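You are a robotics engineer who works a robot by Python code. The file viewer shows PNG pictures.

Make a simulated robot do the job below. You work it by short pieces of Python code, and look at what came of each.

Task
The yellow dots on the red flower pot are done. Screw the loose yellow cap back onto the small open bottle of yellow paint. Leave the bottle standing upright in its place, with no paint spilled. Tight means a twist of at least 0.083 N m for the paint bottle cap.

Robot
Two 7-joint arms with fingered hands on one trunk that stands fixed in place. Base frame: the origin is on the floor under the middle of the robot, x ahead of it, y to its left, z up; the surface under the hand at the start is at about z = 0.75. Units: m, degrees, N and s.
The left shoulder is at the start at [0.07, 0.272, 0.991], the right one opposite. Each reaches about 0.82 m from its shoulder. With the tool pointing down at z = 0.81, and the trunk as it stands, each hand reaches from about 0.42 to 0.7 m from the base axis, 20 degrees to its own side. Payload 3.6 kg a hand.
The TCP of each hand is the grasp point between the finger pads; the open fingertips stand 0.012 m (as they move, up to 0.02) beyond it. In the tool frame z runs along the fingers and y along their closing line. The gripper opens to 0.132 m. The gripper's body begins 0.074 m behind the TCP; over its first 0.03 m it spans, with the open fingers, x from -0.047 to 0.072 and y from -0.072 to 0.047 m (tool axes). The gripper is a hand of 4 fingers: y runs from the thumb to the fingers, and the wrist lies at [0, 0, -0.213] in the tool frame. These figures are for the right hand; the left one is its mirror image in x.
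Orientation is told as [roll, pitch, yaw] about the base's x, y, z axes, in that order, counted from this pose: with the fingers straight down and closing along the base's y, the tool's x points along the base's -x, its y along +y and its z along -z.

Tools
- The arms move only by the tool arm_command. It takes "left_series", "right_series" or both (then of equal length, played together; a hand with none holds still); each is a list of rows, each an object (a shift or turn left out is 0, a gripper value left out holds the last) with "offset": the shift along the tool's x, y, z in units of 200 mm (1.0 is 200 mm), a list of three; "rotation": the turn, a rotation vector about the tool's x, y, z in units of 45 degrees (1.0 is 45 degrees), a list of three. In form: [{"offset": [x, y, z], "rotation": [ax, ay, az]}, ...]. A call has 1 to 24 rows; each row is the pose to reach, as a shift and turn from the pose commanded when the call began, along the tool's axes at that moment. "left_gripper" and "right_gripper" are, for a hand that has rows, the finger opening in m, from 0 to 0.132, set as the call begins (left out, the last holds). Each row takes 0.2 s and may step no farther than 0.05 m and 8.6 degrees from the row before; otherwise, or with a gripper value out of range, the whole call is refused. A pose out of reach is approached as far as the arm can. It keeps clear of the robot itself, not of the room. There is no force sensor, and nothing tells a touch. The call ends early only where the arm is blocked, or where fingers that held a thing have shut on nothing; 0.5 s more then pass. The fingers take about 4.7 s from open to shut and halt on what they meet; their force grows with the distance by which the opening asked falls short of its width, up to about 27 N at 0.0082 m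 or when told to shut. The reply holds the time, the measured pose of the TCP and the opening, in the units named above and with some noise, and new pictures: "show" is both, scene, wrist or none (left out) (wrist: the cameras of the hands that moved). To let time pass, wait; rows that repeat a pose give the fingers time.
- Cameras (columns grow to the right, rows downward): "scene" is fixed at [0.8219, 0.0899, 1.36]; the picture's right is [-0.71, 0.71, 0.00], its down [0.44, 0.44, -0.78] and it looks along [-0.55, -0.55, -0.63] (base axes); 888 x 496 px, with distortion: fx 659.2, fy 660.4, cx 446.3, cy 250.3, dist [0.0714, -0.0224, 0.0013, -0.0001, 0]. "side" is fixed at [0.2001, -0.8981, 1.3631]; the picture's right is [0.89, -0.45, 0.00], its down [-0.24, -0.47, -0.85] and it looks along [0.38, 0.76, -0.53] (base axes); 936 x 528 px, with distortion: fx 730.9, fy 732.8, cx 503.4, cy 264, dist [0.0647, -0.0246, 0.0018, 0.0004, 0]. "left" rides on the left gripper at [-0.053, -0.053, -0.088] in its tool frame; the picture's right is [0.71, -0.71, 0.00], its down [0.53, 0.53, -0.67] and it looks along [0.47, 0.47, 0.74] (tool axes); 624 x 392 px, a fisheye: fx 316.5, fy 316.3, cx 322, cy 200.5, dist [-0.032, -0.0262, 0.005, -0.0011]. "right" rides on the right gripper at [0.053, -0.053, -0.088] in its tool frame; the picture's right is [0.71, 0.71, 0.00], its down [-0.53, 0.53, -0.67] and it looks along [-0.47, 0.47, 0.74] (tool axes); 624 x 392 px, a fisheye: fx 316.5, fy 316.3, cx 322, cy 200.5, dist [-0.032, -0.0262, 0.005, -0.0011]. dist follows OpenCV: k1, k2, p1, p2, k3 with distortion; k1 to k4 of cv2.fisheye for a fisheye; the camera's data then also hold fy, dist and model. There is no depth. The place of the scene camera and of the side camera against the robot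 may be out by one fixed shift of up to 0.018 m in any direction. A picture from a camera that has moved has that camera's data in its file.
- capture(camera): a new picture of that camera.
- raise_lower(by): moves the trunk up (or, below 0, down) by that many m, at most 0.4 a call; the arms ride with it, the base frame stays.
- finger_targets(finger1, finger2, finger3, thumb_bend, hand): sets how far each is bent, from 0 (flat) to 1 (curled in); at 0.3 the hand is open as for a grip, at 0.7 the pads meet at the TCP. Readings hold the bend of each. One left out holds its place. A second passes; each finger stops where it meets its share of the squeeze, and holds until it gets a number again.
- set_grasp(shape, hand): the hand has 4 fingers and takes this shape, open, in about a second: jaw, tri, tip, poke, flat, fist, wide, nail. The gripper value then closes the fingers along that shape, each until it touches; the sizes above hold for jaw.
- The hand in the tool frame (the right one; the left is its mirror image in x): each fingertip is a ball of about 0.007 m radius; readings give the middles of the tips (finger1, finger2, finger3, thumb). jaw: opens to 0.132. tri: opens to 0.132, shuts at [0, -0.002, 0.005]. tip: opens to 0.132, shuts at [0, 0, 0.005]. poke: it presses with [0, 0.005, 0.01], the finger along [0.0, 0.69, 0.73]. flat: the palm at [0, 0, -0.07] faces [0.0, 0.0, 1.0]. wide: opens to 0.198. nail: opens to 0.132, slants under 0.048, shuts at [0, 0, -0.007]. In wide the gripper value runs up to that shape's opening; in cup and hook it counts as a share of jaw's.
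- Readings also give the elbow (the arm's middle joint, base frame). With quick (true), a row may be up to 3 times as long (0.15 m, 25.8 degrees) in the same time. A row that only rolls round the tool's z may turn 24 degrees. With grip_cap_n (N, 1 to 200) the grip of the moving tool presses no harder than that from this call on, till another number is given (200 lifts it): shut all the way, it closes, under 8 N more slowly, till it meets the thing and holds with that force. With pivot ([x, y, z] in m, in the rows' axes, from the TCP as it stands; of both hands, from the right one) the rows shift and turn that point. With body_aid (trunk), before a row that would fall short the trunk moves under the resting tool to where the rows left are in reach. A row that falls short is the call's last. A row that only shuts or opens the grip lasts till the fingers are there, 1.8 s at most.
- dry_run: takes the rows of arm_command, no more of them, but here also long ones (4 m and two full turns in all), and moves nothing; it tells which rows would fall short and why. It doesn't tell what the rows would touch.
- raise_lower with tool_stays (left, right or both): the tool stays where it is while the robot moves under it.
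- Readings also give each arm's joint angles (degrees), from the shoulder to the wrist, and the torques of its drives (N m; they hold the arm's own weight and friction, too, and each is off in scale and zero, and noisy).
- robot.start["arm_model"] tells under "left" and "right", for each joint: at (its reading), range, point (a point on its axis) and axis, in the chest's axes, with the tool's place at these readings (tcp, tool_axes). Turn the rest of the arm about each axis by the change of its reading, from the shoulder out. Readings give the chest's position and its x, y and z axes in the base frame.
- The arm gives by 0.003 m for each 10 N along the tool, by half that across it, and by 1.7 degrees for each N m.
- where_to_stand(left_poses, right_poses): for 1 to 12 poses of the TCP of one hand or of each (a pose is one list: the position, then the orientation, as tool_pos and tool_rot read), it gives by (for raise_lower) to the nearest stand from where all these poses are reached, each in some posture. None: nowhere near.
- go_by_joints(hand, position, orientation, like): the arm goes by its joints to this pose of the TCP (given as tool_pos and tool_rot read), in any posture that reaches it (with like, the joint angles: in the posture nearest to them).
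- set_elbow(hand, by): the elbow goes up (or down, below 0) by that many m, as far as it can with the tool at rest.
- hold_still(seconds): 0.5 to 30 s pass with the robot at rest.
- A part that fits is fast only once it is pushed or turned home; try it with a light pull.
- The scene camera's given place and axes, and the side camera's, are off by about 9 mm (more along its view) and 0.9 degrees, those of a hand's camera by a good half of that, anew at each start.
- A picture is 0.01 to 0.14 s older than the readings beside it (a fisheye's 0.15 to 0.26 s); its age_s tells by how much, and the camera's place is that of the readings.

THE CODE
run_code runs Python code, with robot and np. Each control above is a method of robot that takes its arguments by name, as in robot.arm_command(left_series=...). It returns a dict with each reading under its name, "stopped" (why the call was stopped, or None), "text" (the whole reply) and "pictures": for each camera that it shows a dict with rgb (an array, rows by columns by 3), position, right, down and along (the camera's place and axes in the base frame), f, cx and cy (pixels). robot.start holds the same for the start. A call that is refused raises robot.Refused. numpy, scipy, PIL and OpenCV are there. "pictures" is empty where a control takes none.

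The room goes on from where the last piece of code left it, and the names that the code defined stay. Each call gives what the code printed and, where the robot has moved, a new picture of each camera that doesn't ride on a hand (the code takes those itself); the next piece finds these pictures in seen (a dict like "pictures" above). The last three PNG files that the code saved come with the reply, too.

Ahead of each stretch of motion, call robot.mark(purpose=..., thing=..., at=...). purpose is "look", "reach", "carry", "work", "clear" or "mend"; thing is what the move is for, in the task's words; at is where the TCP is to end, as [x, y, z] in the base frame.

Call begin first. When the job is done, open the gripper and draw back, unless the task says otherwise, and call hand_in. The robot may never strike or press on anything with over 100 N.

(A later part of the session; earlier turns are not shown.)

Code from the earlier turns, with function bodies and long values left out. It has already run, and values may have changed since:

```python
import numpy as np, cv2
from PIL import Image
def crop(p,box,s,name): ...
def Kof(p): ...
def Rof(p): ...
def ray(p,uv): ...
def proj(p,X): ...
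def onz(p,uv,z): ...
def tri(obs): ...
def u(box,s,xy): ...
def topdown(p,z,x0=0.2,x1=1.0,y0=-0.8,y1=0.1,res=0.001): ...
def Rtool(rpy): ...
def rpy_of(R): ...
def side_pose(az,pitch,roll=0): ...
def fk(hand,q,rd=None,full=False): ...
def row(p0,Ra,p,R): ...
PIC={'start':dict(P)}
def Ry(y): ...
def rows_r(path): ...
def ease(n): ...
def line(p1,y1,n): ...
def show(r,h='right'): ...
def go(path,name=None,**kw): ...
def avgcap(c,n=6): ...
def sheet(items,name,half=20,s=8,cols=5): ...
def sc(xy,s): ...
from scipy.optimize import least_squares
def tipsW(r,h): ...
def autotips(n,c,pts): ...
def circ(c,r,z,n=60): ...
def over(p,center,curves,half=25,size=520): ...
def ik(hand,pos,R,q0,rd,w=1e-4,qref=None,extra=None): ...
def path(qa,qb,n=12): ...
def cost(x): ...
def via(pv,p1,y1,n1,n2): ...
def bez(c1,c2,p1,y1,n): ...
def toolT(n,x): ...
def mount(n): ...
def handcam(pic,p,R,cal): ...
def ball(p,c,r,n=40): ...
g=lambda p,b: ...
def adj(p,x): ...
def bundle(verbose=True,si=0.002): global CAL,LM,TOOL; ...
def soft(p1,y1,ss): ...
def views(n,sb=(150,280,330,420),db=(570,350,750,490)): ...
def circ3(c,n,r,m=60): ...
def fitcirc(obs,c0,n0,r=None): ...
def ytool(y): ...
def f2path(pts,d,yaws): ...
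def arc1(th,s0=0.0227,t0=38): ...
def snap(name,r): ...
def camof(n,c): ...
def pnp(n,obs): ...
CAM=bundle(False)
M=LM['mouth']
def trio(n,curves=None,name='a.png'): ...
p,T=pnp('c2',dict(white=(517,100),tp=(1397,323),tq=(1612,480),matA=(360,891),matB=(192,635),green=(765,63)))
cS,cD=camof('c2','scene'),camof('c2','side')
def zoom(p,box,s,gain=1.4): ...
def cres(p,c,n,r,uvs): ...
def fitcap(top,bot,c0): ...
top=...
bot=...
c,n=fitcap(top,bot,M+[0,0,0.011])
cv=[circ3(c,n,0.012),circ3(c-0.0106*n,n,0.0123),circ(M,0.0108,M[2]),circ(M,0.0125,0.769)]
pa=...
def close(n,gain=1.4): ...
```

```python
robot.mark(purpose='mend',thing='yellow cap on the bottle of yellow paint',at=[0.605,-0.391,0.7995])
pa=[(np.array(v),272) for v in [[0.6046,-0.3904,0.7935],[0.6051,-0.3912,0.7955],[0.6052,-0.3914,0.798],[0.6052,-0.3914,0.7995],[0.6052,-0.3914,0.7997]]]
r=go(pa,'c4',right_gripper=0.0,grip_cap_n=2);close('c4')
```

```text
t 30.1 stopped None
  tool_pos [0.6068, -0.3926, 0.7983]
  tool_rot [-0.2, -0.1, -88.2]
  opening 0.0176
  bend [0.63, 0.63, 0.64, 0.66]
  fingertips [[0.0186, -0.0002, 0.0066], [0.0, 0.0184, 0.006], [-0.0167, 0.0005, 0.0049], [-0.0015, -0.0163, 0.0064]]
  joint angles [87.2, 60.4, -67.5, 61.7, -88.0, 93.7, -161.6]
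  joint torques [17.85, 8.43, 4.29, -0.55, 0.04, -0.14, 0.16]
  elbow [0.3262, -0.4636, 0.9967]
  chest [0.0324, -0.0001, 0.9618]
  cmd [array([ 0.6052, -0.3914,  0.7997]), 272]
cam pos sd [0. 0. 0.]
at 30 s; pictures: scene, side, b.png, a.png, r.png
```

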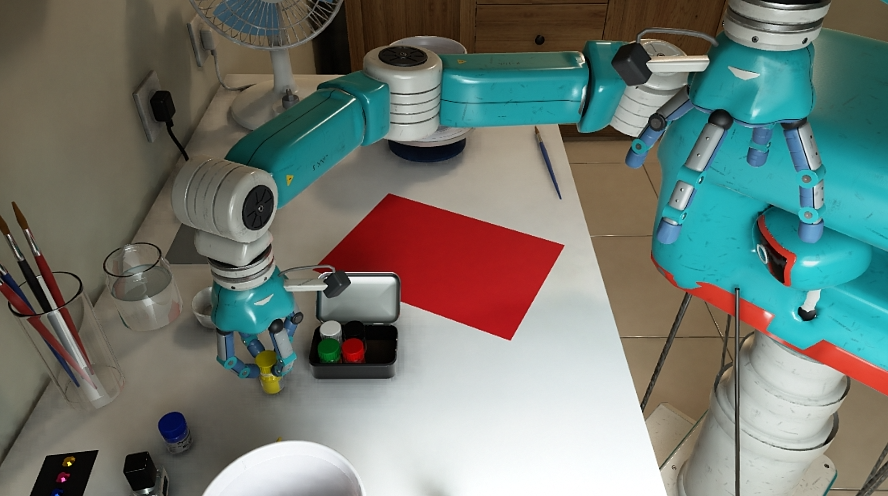

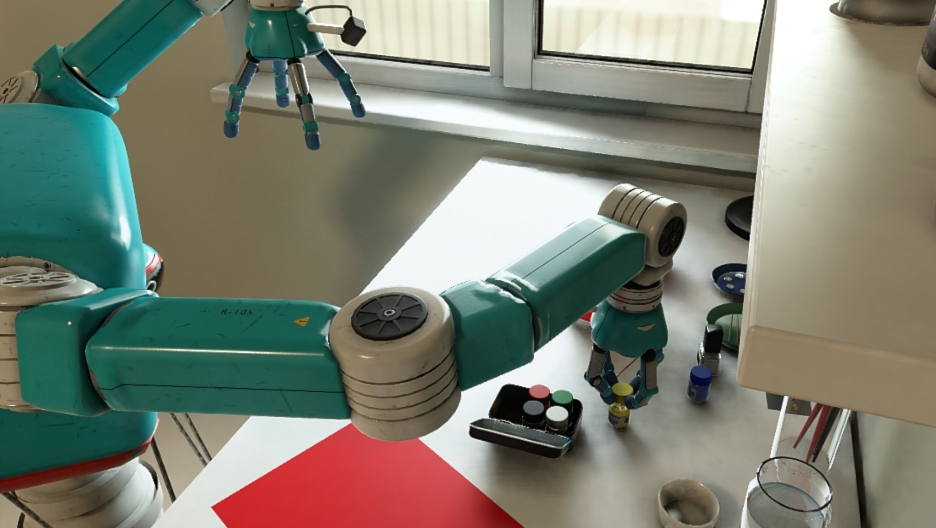

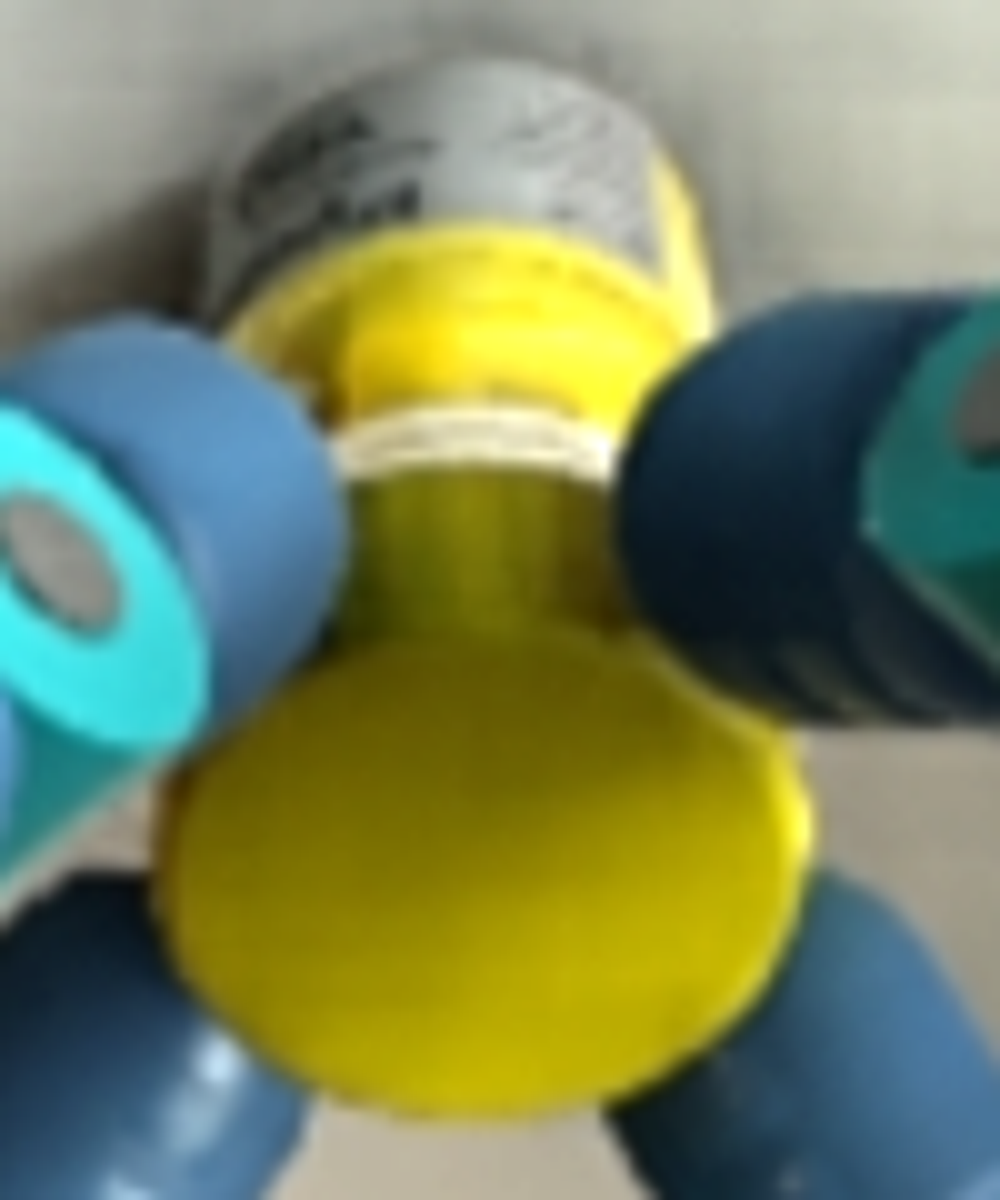

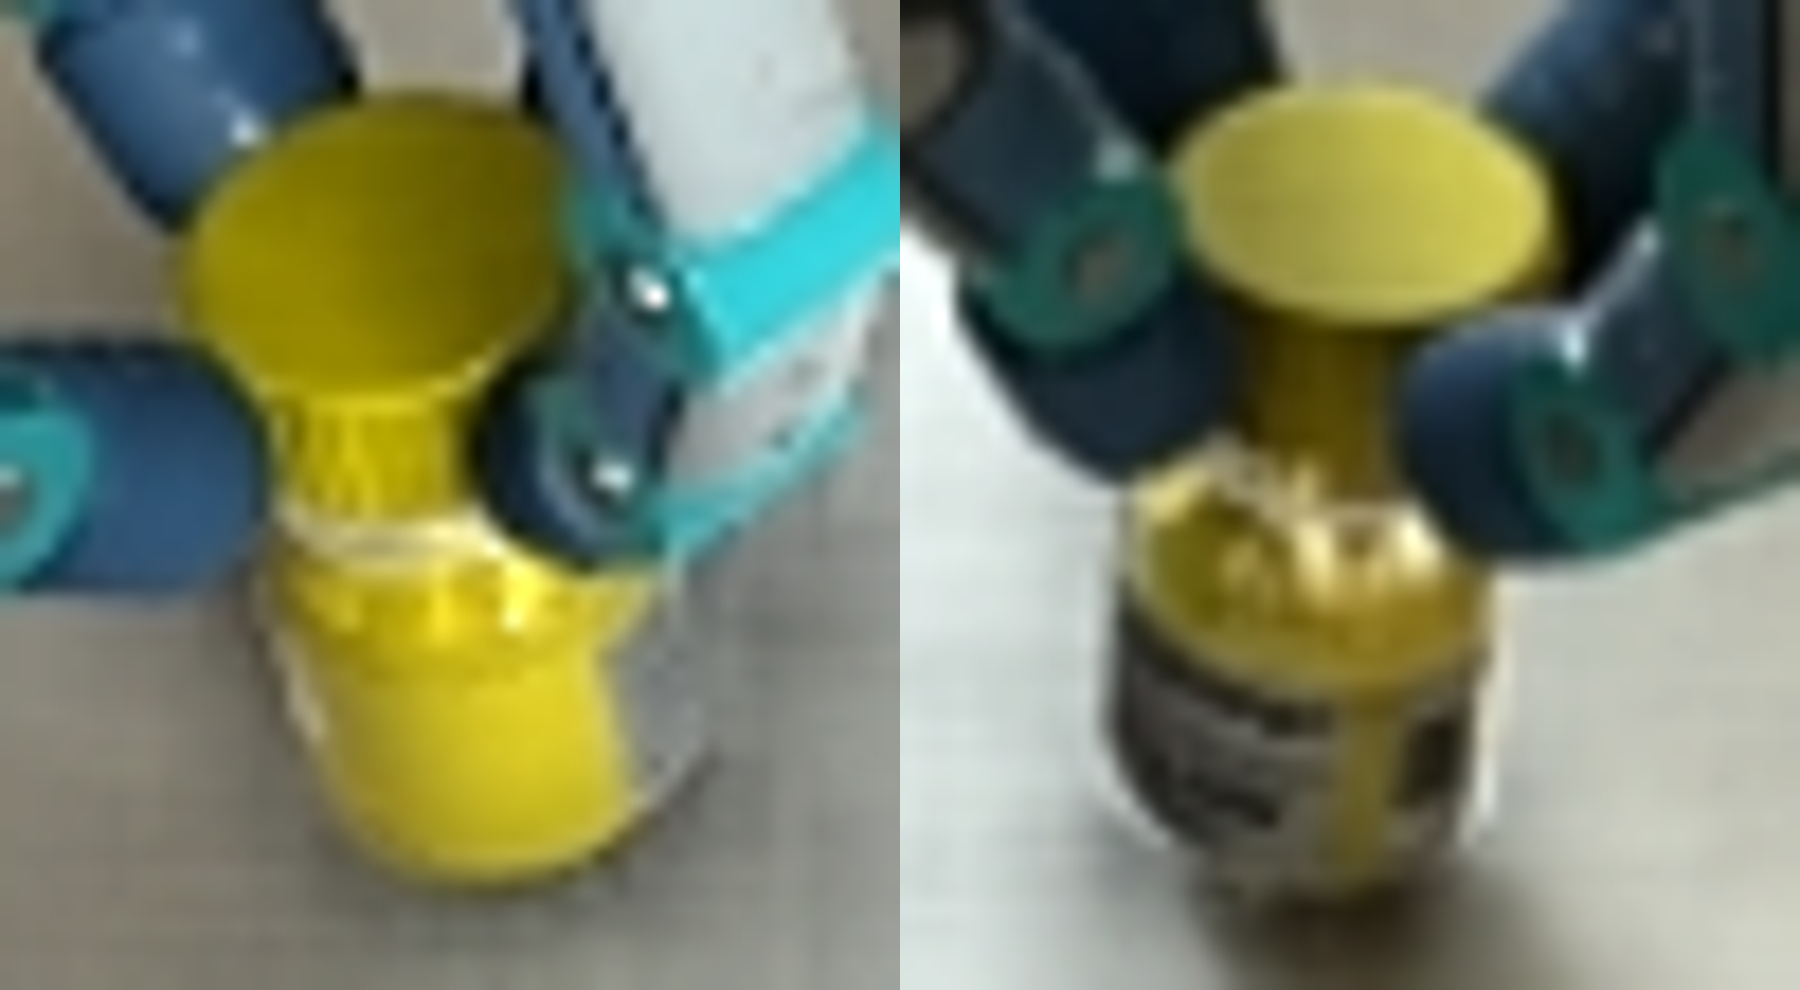

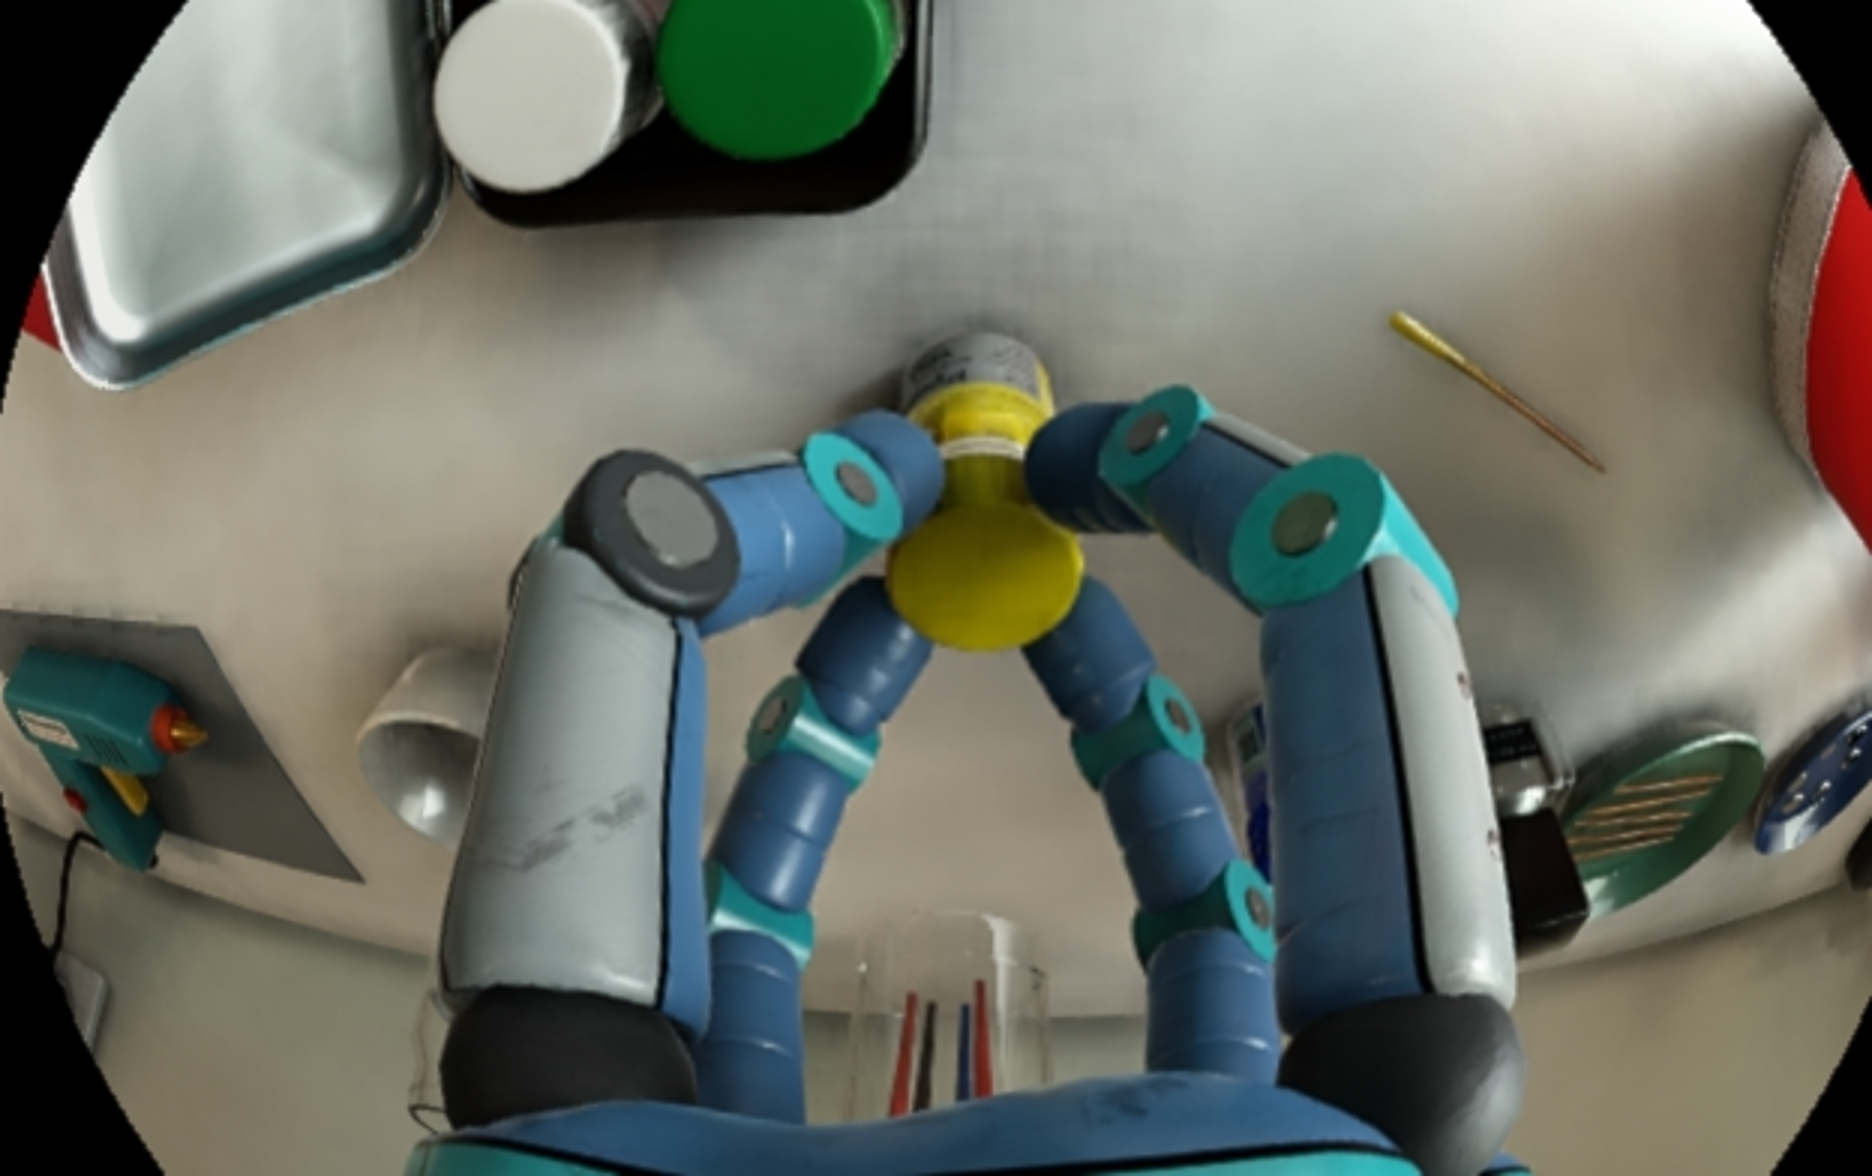

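```python
p,T=pnp('c4',dict(white=(527,92),tp=(1392,315),tq=(1607,472),matA=(365,882),matB=(197,627)))
cS,cD=camof('c4','scene'),camof('c4','side')
top=[(p,[u((280,105),10,v) for v in [(162,870),(215,740),(340,662),(490,632),(640,660),(760,745),(808,860),(750,1015),(620,1095),(470,1118),(320,1085),(200,990)]]),
     (cS,[u((245,345),18,v) for v in [(180,280),(245,165),(420,92),(540,130),(560,260),(460,378),(340,402),(220,360)]]),
     (cD,[u((597,378),18,(v[0]-900,v[1])) for v in [(1175,190),(1240,105),(1360,85),(1480,120),(1553,215),(1490,298),(1360,325),(1240,280)]])]
bot=[(p,[u((280,105),10,v) for v in [(360,478),(480,462),(590,478)]]),(cS,[u((245,345),18,v) for v in [(330,518),(430,518)]])]
c,n=fitcap(top,bot,M+[0,0,0.015])
cv=[circ3(c,n,0.012),circ3(c-0.0106*n,n,0.0123),circ(M,0.0108,M[2]),circ(M,0.0125,0.769),circ(M,0.0125,0.7535)]
Image.fromarray(np.hstack([over(pp,M-[0,0,0.005],cv,h,620) for pp,h in [(cS,30),(cD,30),(p,70)]])).save('a.png')
# look again at the neck and at the closed blue bottle
pg=CAM('g1','right');pf=CAM('f2','right');B=LM['blue']
Image.fromarray(np.hstack([over(pg,M-[0,0,0.008],[circ(M,0.0108,M[2]),circ(M,0.0108,0.786),circ(M,0.0125,0.769),circ(M,0.0125,0.7505)],70,900),over(pf,B-[0,0,0.018],[circ(B,0.0123,B[2]),circ(B,0.0123,B[2]-0.0106),circ(B,0.0125,0.769),circ(B,0.0125,0.7505)],55,900)])).save('b.png')
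```

```text
pnp c4 true-read [-0.0031  0.0019  0.001 ] [-0.15 -0.01 -0.33] true [ 0.6037 -0.3907  0.7993] res [-0.1 -0.6  0.1  0.4 -0.3 -0.  -0.  -0.3  0.2  1.2]
top [ 0.606  -0.3916  0.7983] n [0.0102 0.0163 0.9998] tilt 1.1 r,h [0.0121 0.0109] bottom-M [ 0.0002 -0.0007  0.0052] res 1.23
at 30 s; pictures: a.png, b.png
```

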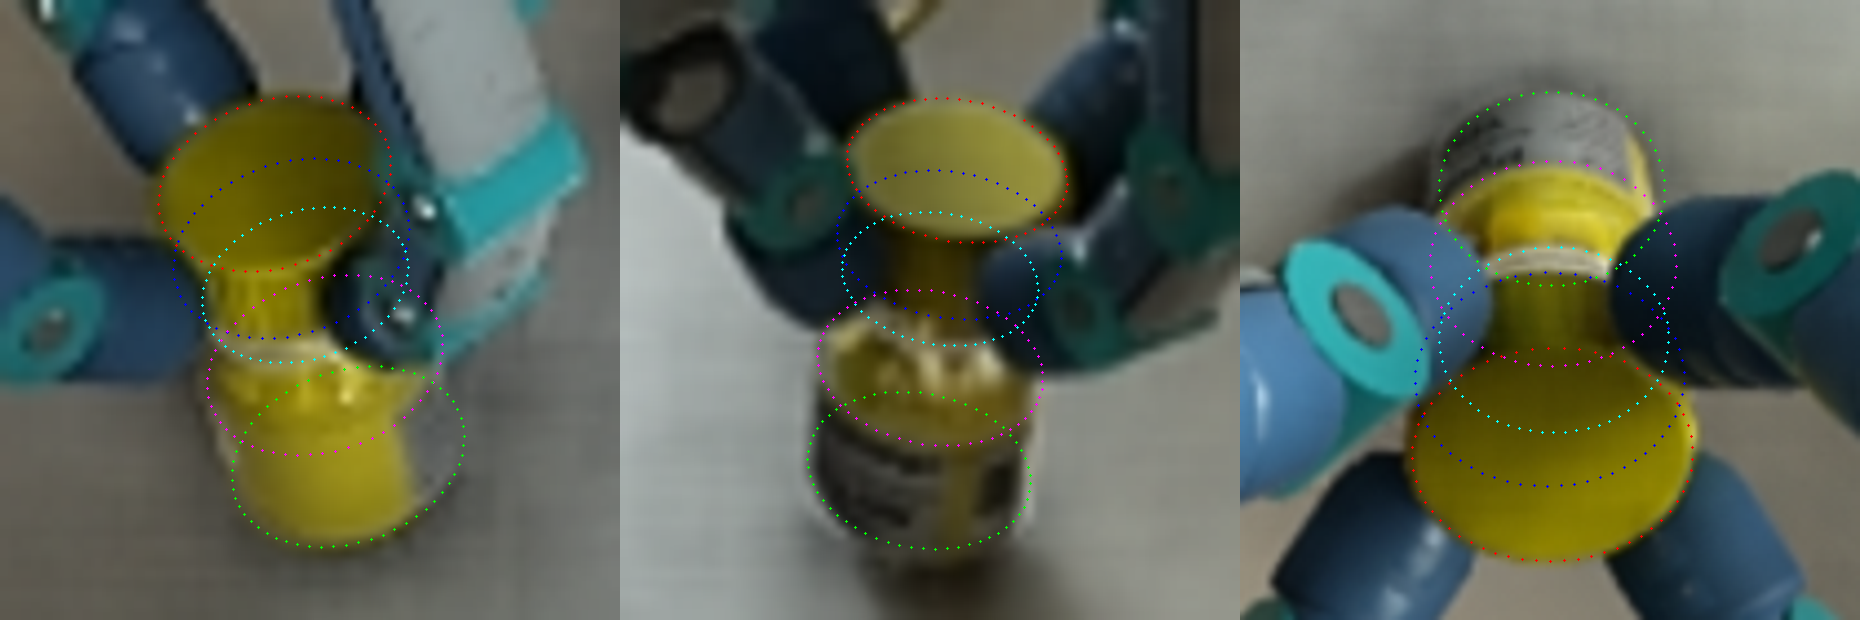

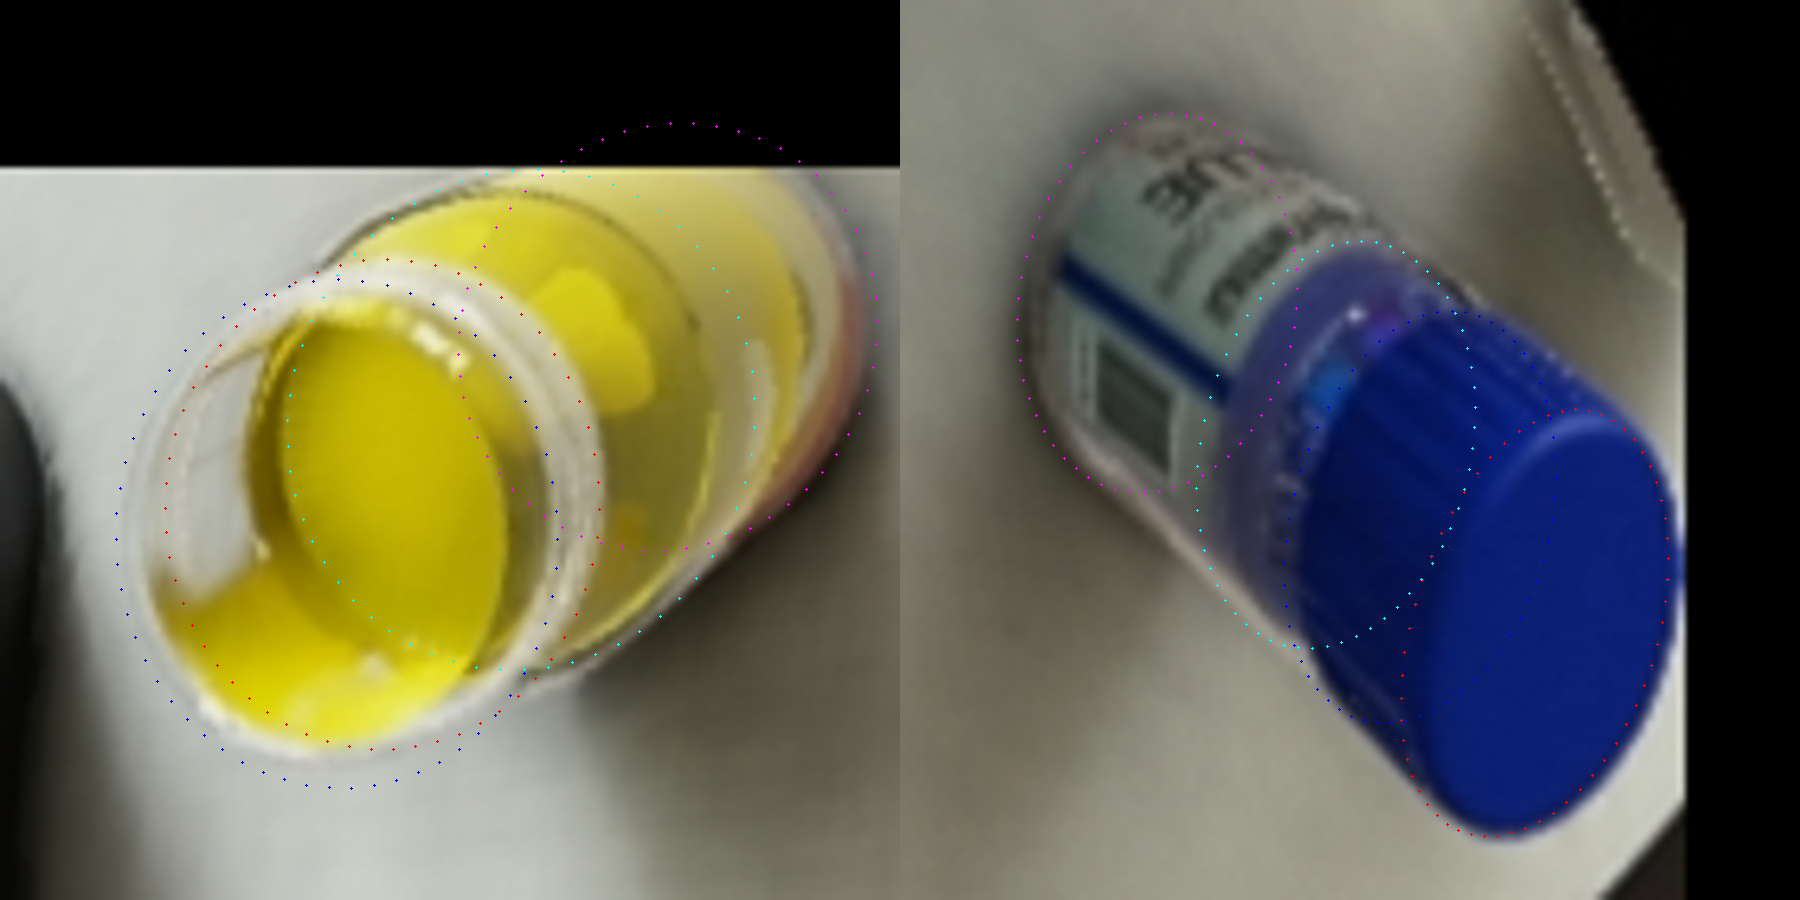

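```python
robot.mark(purpose='carry',thing='yellow cap onto the bottle of yellow paint',at=[0.605,-0.391,0.795])
pa=[(np.array([0.6050,-0.3912,z]),272) for z in [0.7988,0.7980,0.7972,0.7962,0.7955,0.7952]]
r=go(pa,'c5',right_gripper=0.0228);close('c5')
```

```text
t 31.9 stopped None
  tool_pos [0.603, -0.3907, 0.7962]
  tool_rot [-0.2, -0.1, -88.2]
  opening 0.0235
  bend [0.63, 0.63, 0.63, 0.63]
  fingertips [[0.0192, -0.0001, 0.0053], [0.0002, 0.0189, 0.0049], [-0.0185, -0.0002, 0.0051], [0.0003, -0.0191, 0.005]]
  joint angles [86.7, 60.6, -67.5, 62.2, -88.0, 93.3, -161.4]
  joint torques [16.66, 9.46, 4.17, -0.42, 0.05, -0.09, 0.19]
  elbow [0.3224, -0.4657, 0.9964]
  chest [0.0323, -0.0002, 0.9618]
  cmd [array([ 0.605 , -0.3912,  0.7952]), 272]
cam pos sd [0. 0. 0.]
at 32 s; pictures: scene, side, b.png, a.png, r.png
```

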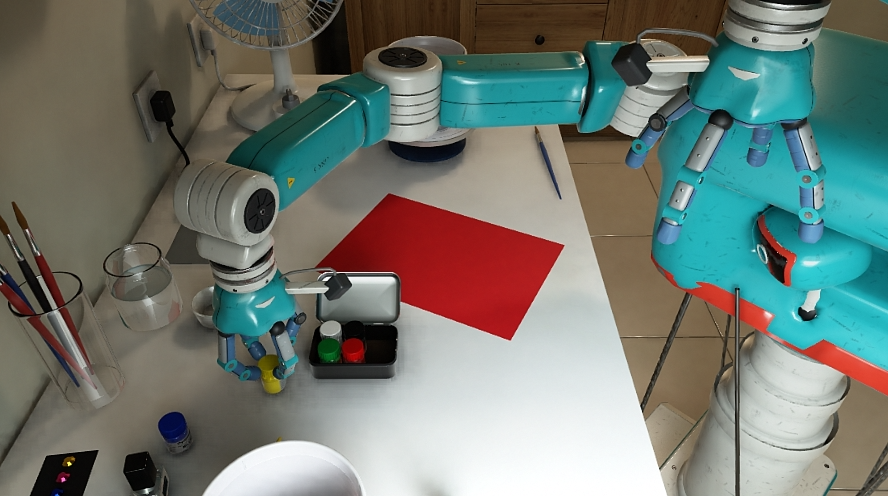

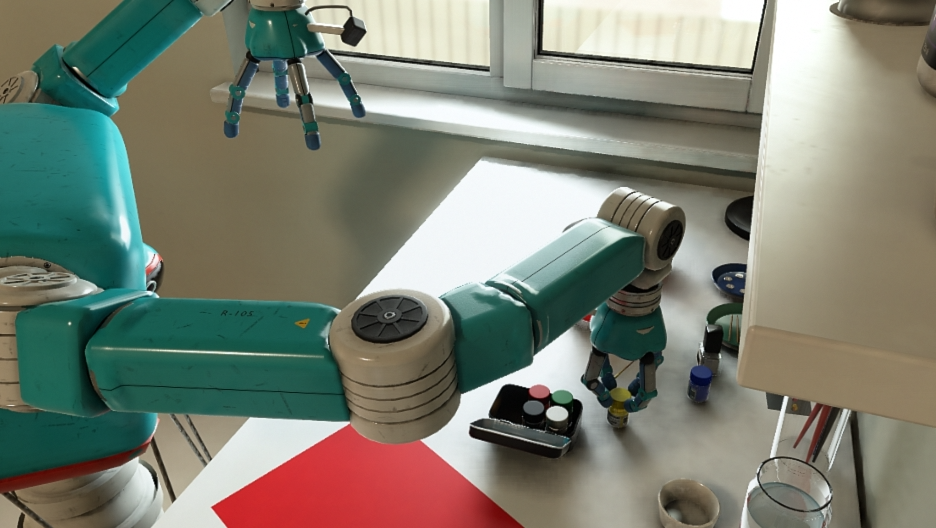

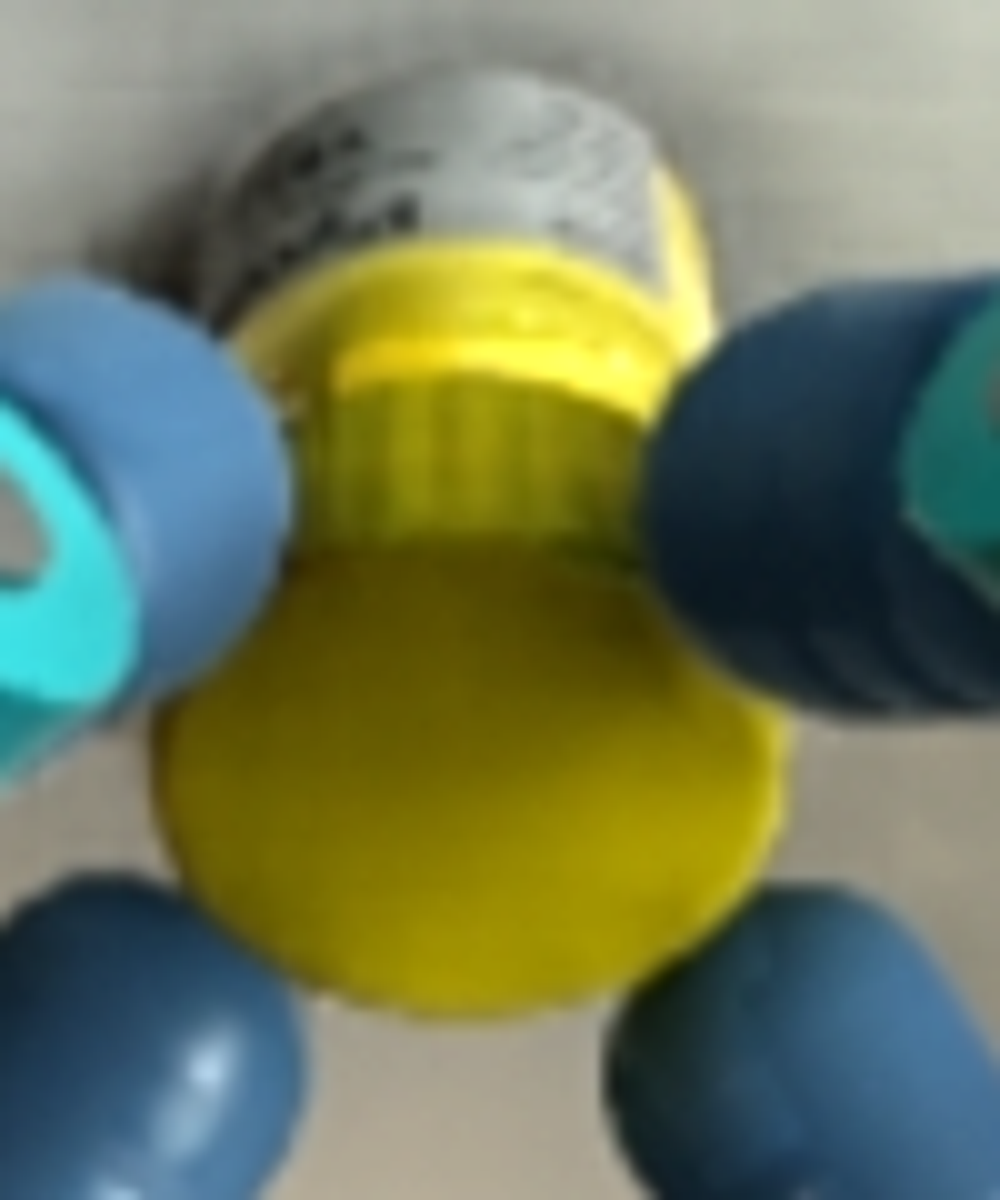

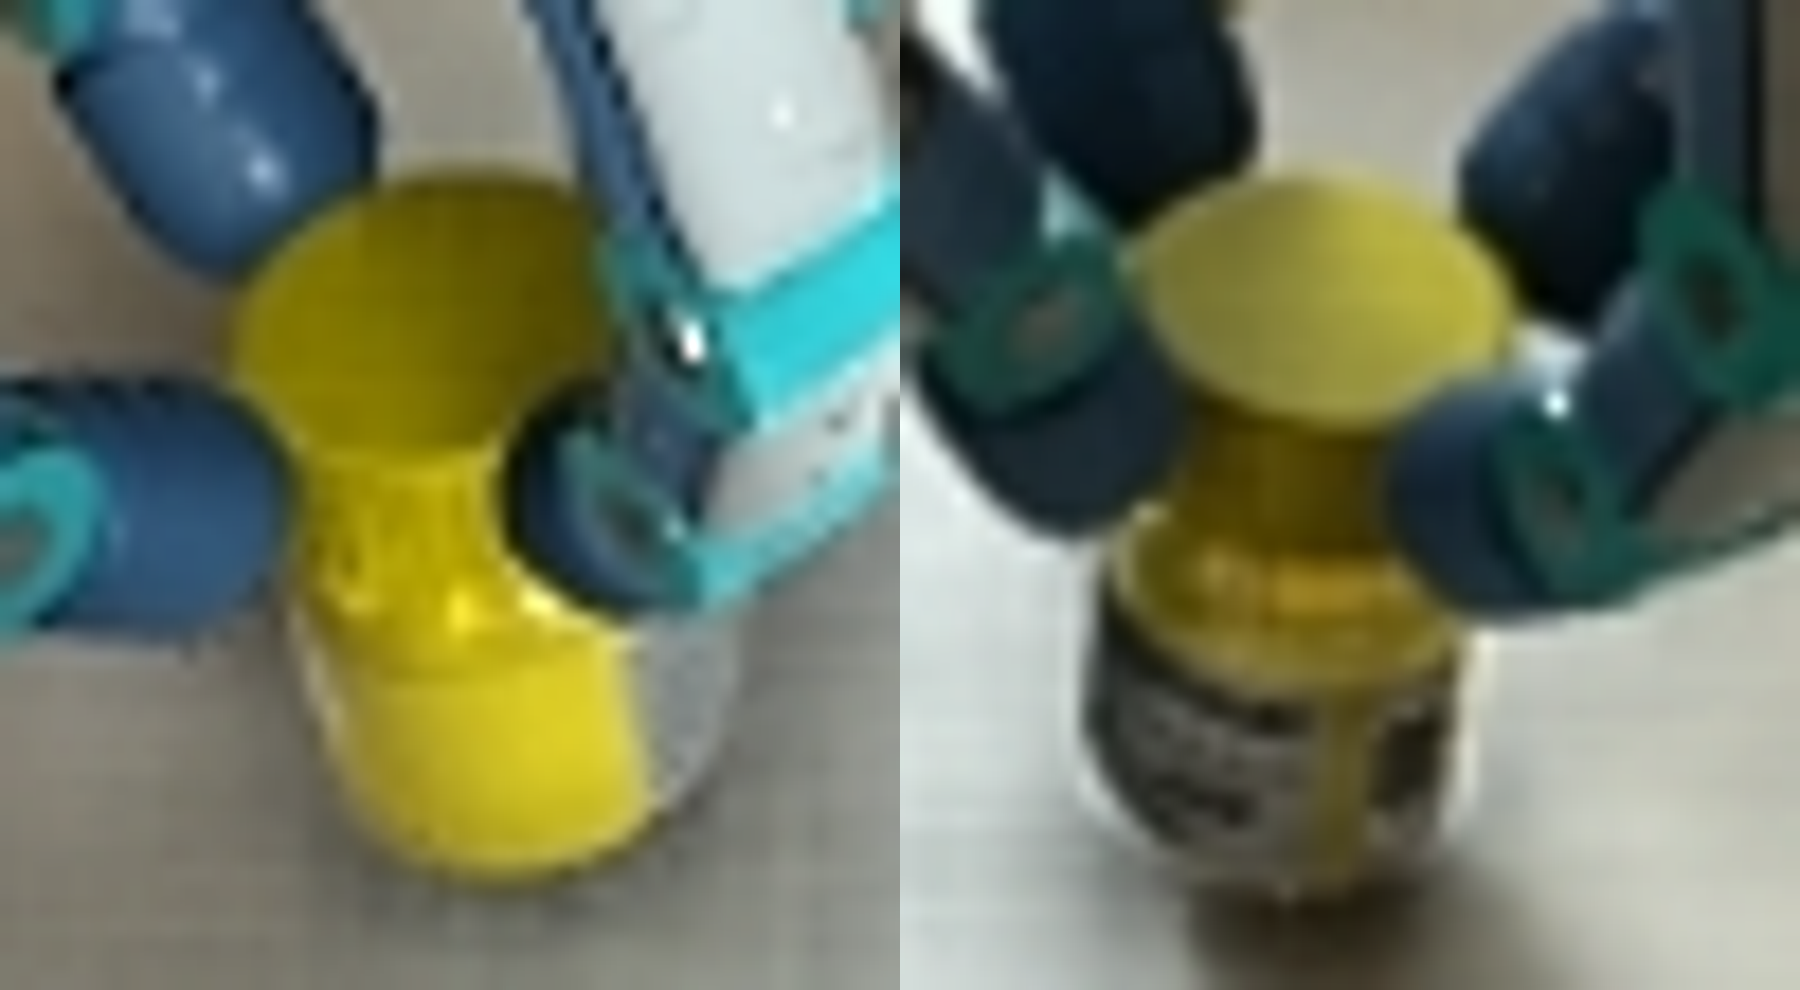

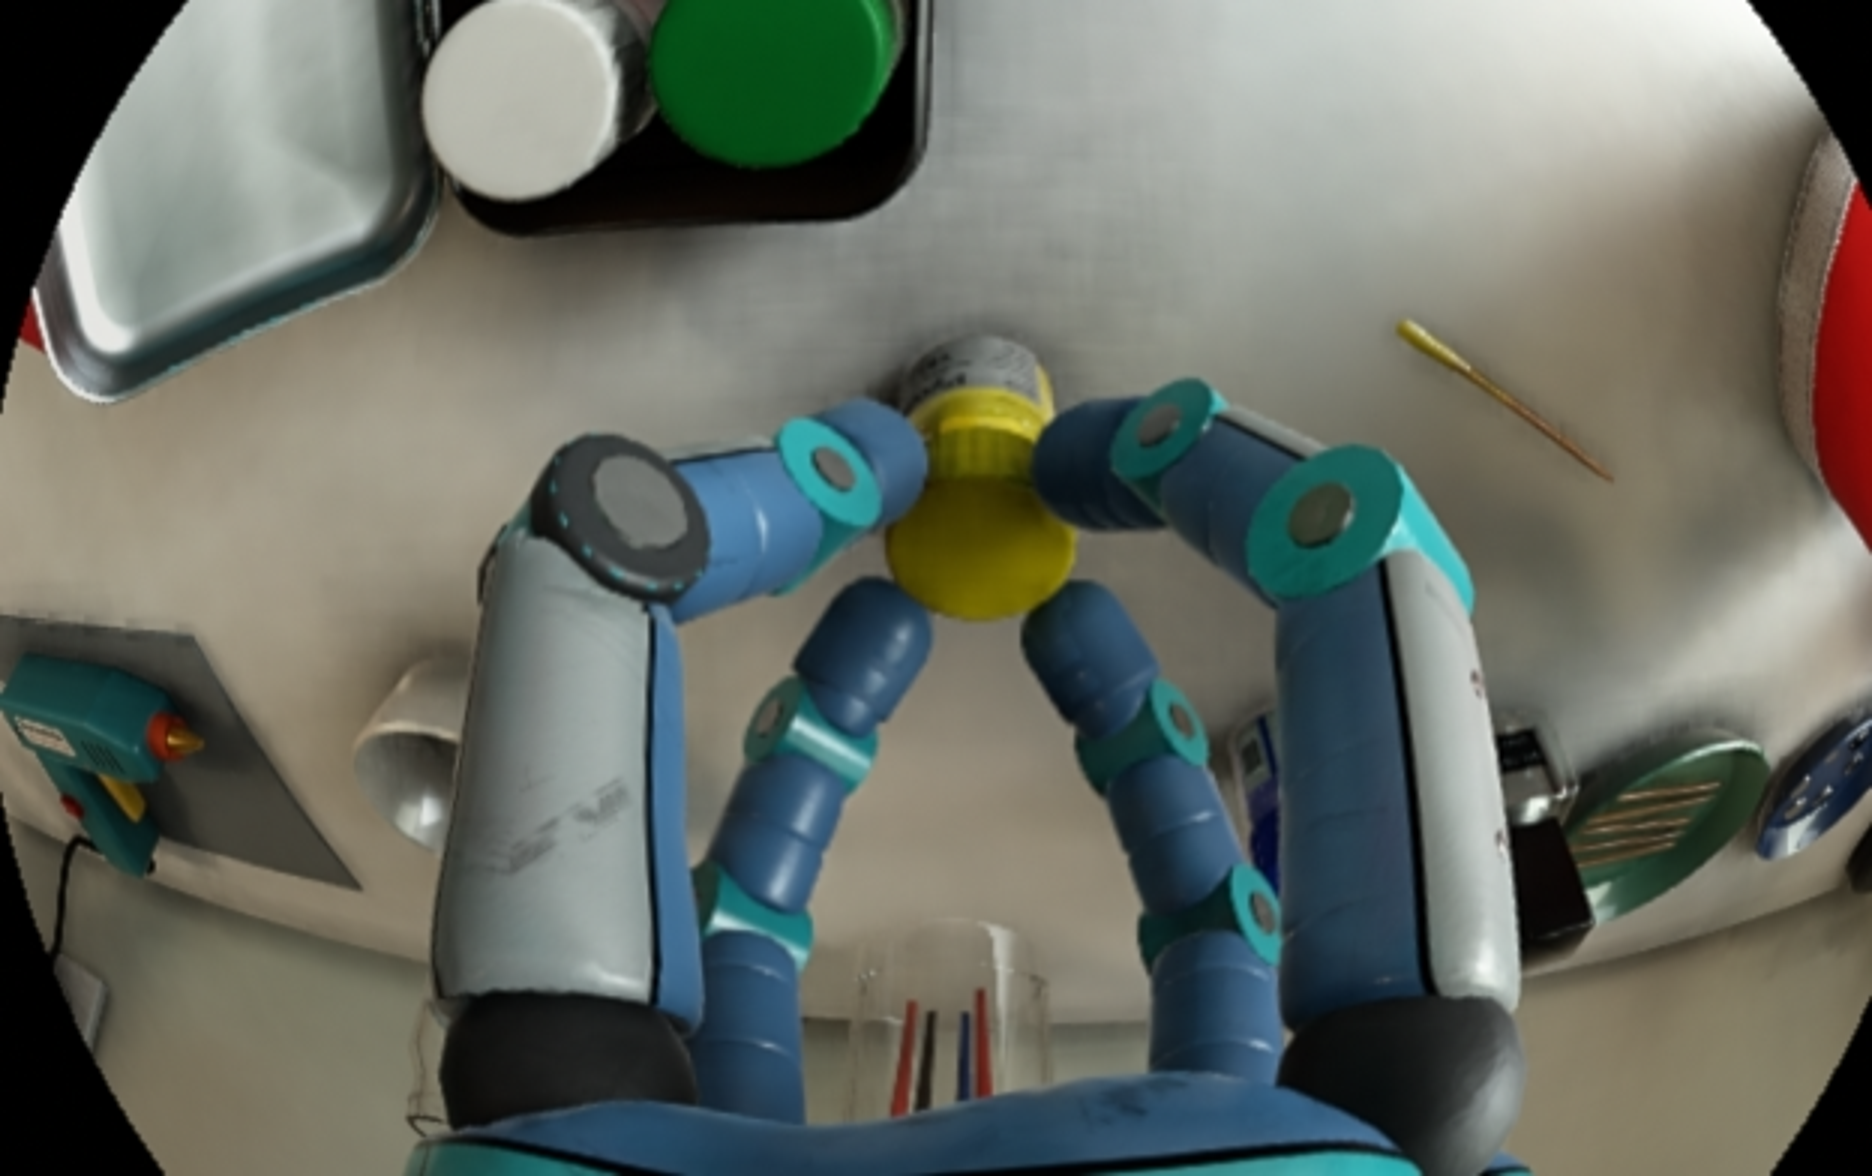

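```python
p,T=pnp('c5',dict(white=(520,99),tp=(1398,323),tq=(1615,481),matA=(361,890),matB=(193,634)))
cS,cD=camof('c5','scene'),camof('c5','side')
top=[(p,[u((280,105),10,v) for v in [(158,770),(320,560),(470,532),(620,570),(782,770),(725,915),(600,997),(460,1020),(310,985),(195,890)]]),
     (cS,[u((245,345),18,v) for v in [(232,345),(290,240),(460,172),(570,200),(490,440),(390,460),(280,425)]]),
     (cD,[u((597,378),18,(v[0]-900,v[1])) for v in [(1135,270),(1200,200),(1320,172),(1440,205),(1512,320),(1420,415),(1330,428),(1210,385)]])]
bot=[(p,[u((280,105),10,v) for v in [(350,388),(460,368),(560,385),(630,418)]]),(cD,[u((597,378),18,(v[0]-900,v[1])) for v in [(1220,535),(1330,558)]])]
c,n=fitcap(top,bot,M+[0,0,0.01])
print('in tool',T[1].T@(c-T[0]))
cv=[circ3(c,n,0.012),circ3(c-0.0106*n,n,0.0123),circ(M,0.0125,0.769),circ(M,0.0125,0.7535)]
tp=T[0]+np.array(r['right_fingertips'])@T[1].T;print(tp-c)
Image.fromarray(np.hstack([over(pp,M-[0,0,0.0],cv+[np.vstack([ball(pp,t,0.007) for t in tp])],h,620) for pp,h in [(cS,35),(cD,35),(p,75)]])).save('a.png')
```

```text
pnp c5 true-read [ 0.0003 -0.0001  0.0004] [-0.02  0.02 -0.26] true [ 0.6033 -0.3908  0.7966] res [-0.1 -0.9  0.2  0.7 -1.1 -0.   0.4 -0.4  0.   1.4]
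top [ 0.6043 -0.3913  0.7911] n [-0.0226  0.0001  0.9997] tilt 1.3 r,h [0.0119 0.0109] bottom-M [-0.0012 -0.0002 -0.002 ] res 0.65
in tool [-0.0005  0.001   0.0055]
[[-0.0016  0.0197  0.0001]
 [ 0.0179  0.0012  0.0005]
 [-0.0007 -0.018   0.0004]
 [-0.0201  0.0003  0.0006]]
at 32 s; pictures: a.png
```

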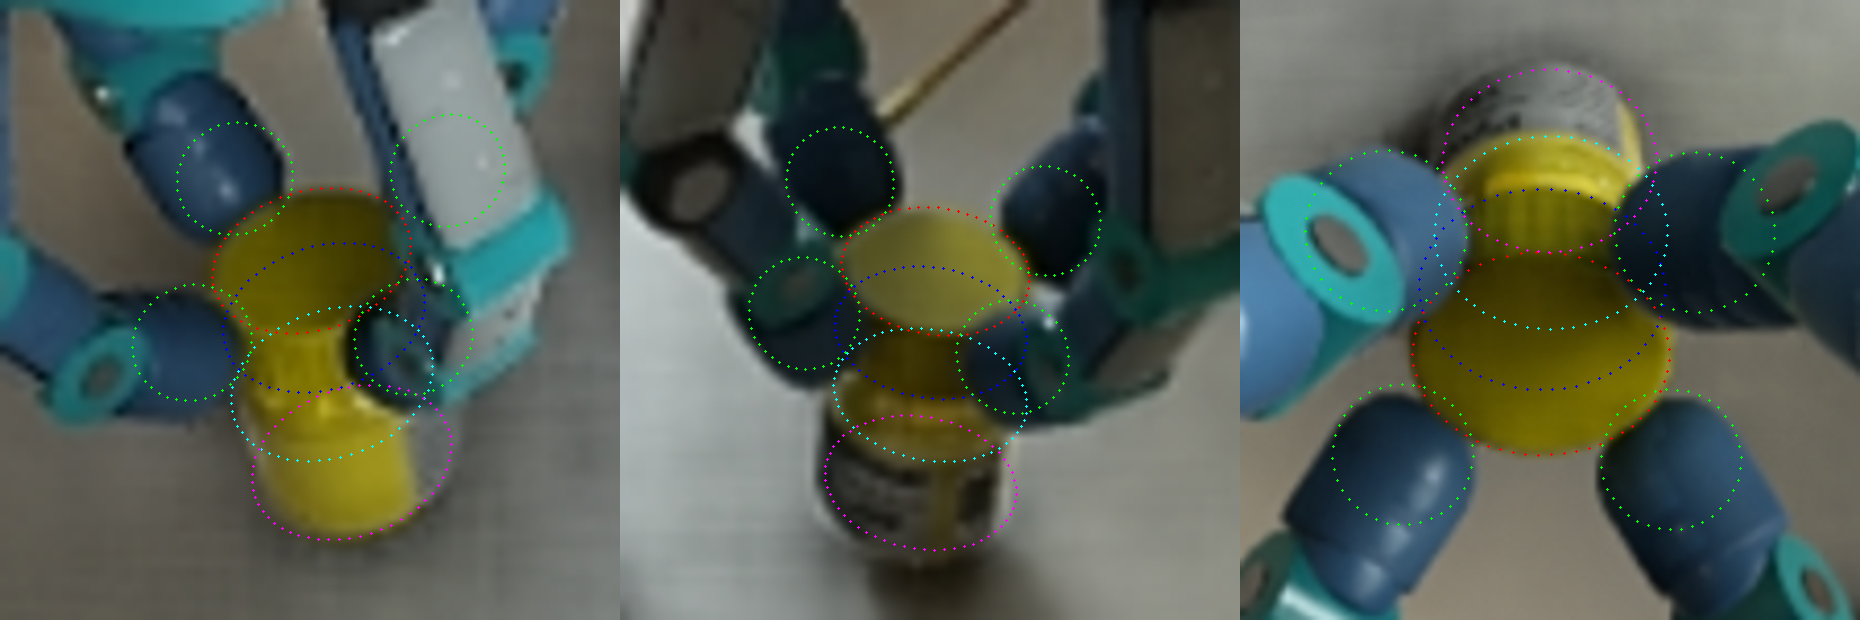

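```python
robot.mark(purpose='work',thing='yellow cap on the bottle of yellow paint',at=[0.605,-0.391,0.789])
r=go([(np.array([0.6057,-0.3915,0.7932]),272),(np.array([0.6057,-0.3915,0.7922]),272)])
r=go([(np.array([0.6057,-0.3915,0.7922]),272)],'s0',right_gripper=0.0,grip_cap_n=6);close('s0')
```

```text
t 32.7 stopped None
  tool_pos [0.6051, -0.3915, 0.7926]
  tool_rot [-0.2, -0.1, -88.2]
  opening 0.0232
  bend [0.63, 0.63, 0.63, 0.63]
  fingertips [[0.0192, -0.0001, 0.0053], [0.0002, 0.0189, 0.0049], [-0.0188, 0.0001, 0.0065], [0.0003, -0.0191, 0.005]]
  joint angles [86.6, 60.2, -67.6, 61.7, -88.2, 93.0, -161.6]
  joint torques [16.52, 8.64, 4.24, -0.37, -0.04, -0.17, 0.15]
  elbow [0.3251, -0.464, 0.9925]
  chest [0.0322, -0.0001, 0.9618]
  cmd [array([ 0.6057, -0.3915,  0.7922]), 272]
t 33.6 stopped None
  tool_pos [0.6052, -0.3915, 0.7921]
  tool_rot [-0.2, -0.1, -88.2]
  opening 0.0201
  bend [0.64, 0.64, 0.64, 0.64]
  fingertips [[0.0172, 0.0003, 0.0053], [-0.0003, 0.0168, 0.0057], [-0.0159, -0.0004, 0.0063], [-0.0002, -0.0158, 0.0048]]
  joint angles [86.5, 60.2, -67.6, 61.7, -88.2, 93.0, -161.6]
  joint torques [17.7, 9.08, 4.49, -0.57, 0.03, -0.1, 0.18]
  elbow [0.3251, -0.464, 0.9925]
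  chest [0.0324, -0.0002, 0.9618]
  cmd [array([ 0.6057, -0.3915,  0.7922]), 272]
cam pos sd [0. 0. 0.]
at 34 s; pictures: scene, side, b.png, a.png, r.png
```

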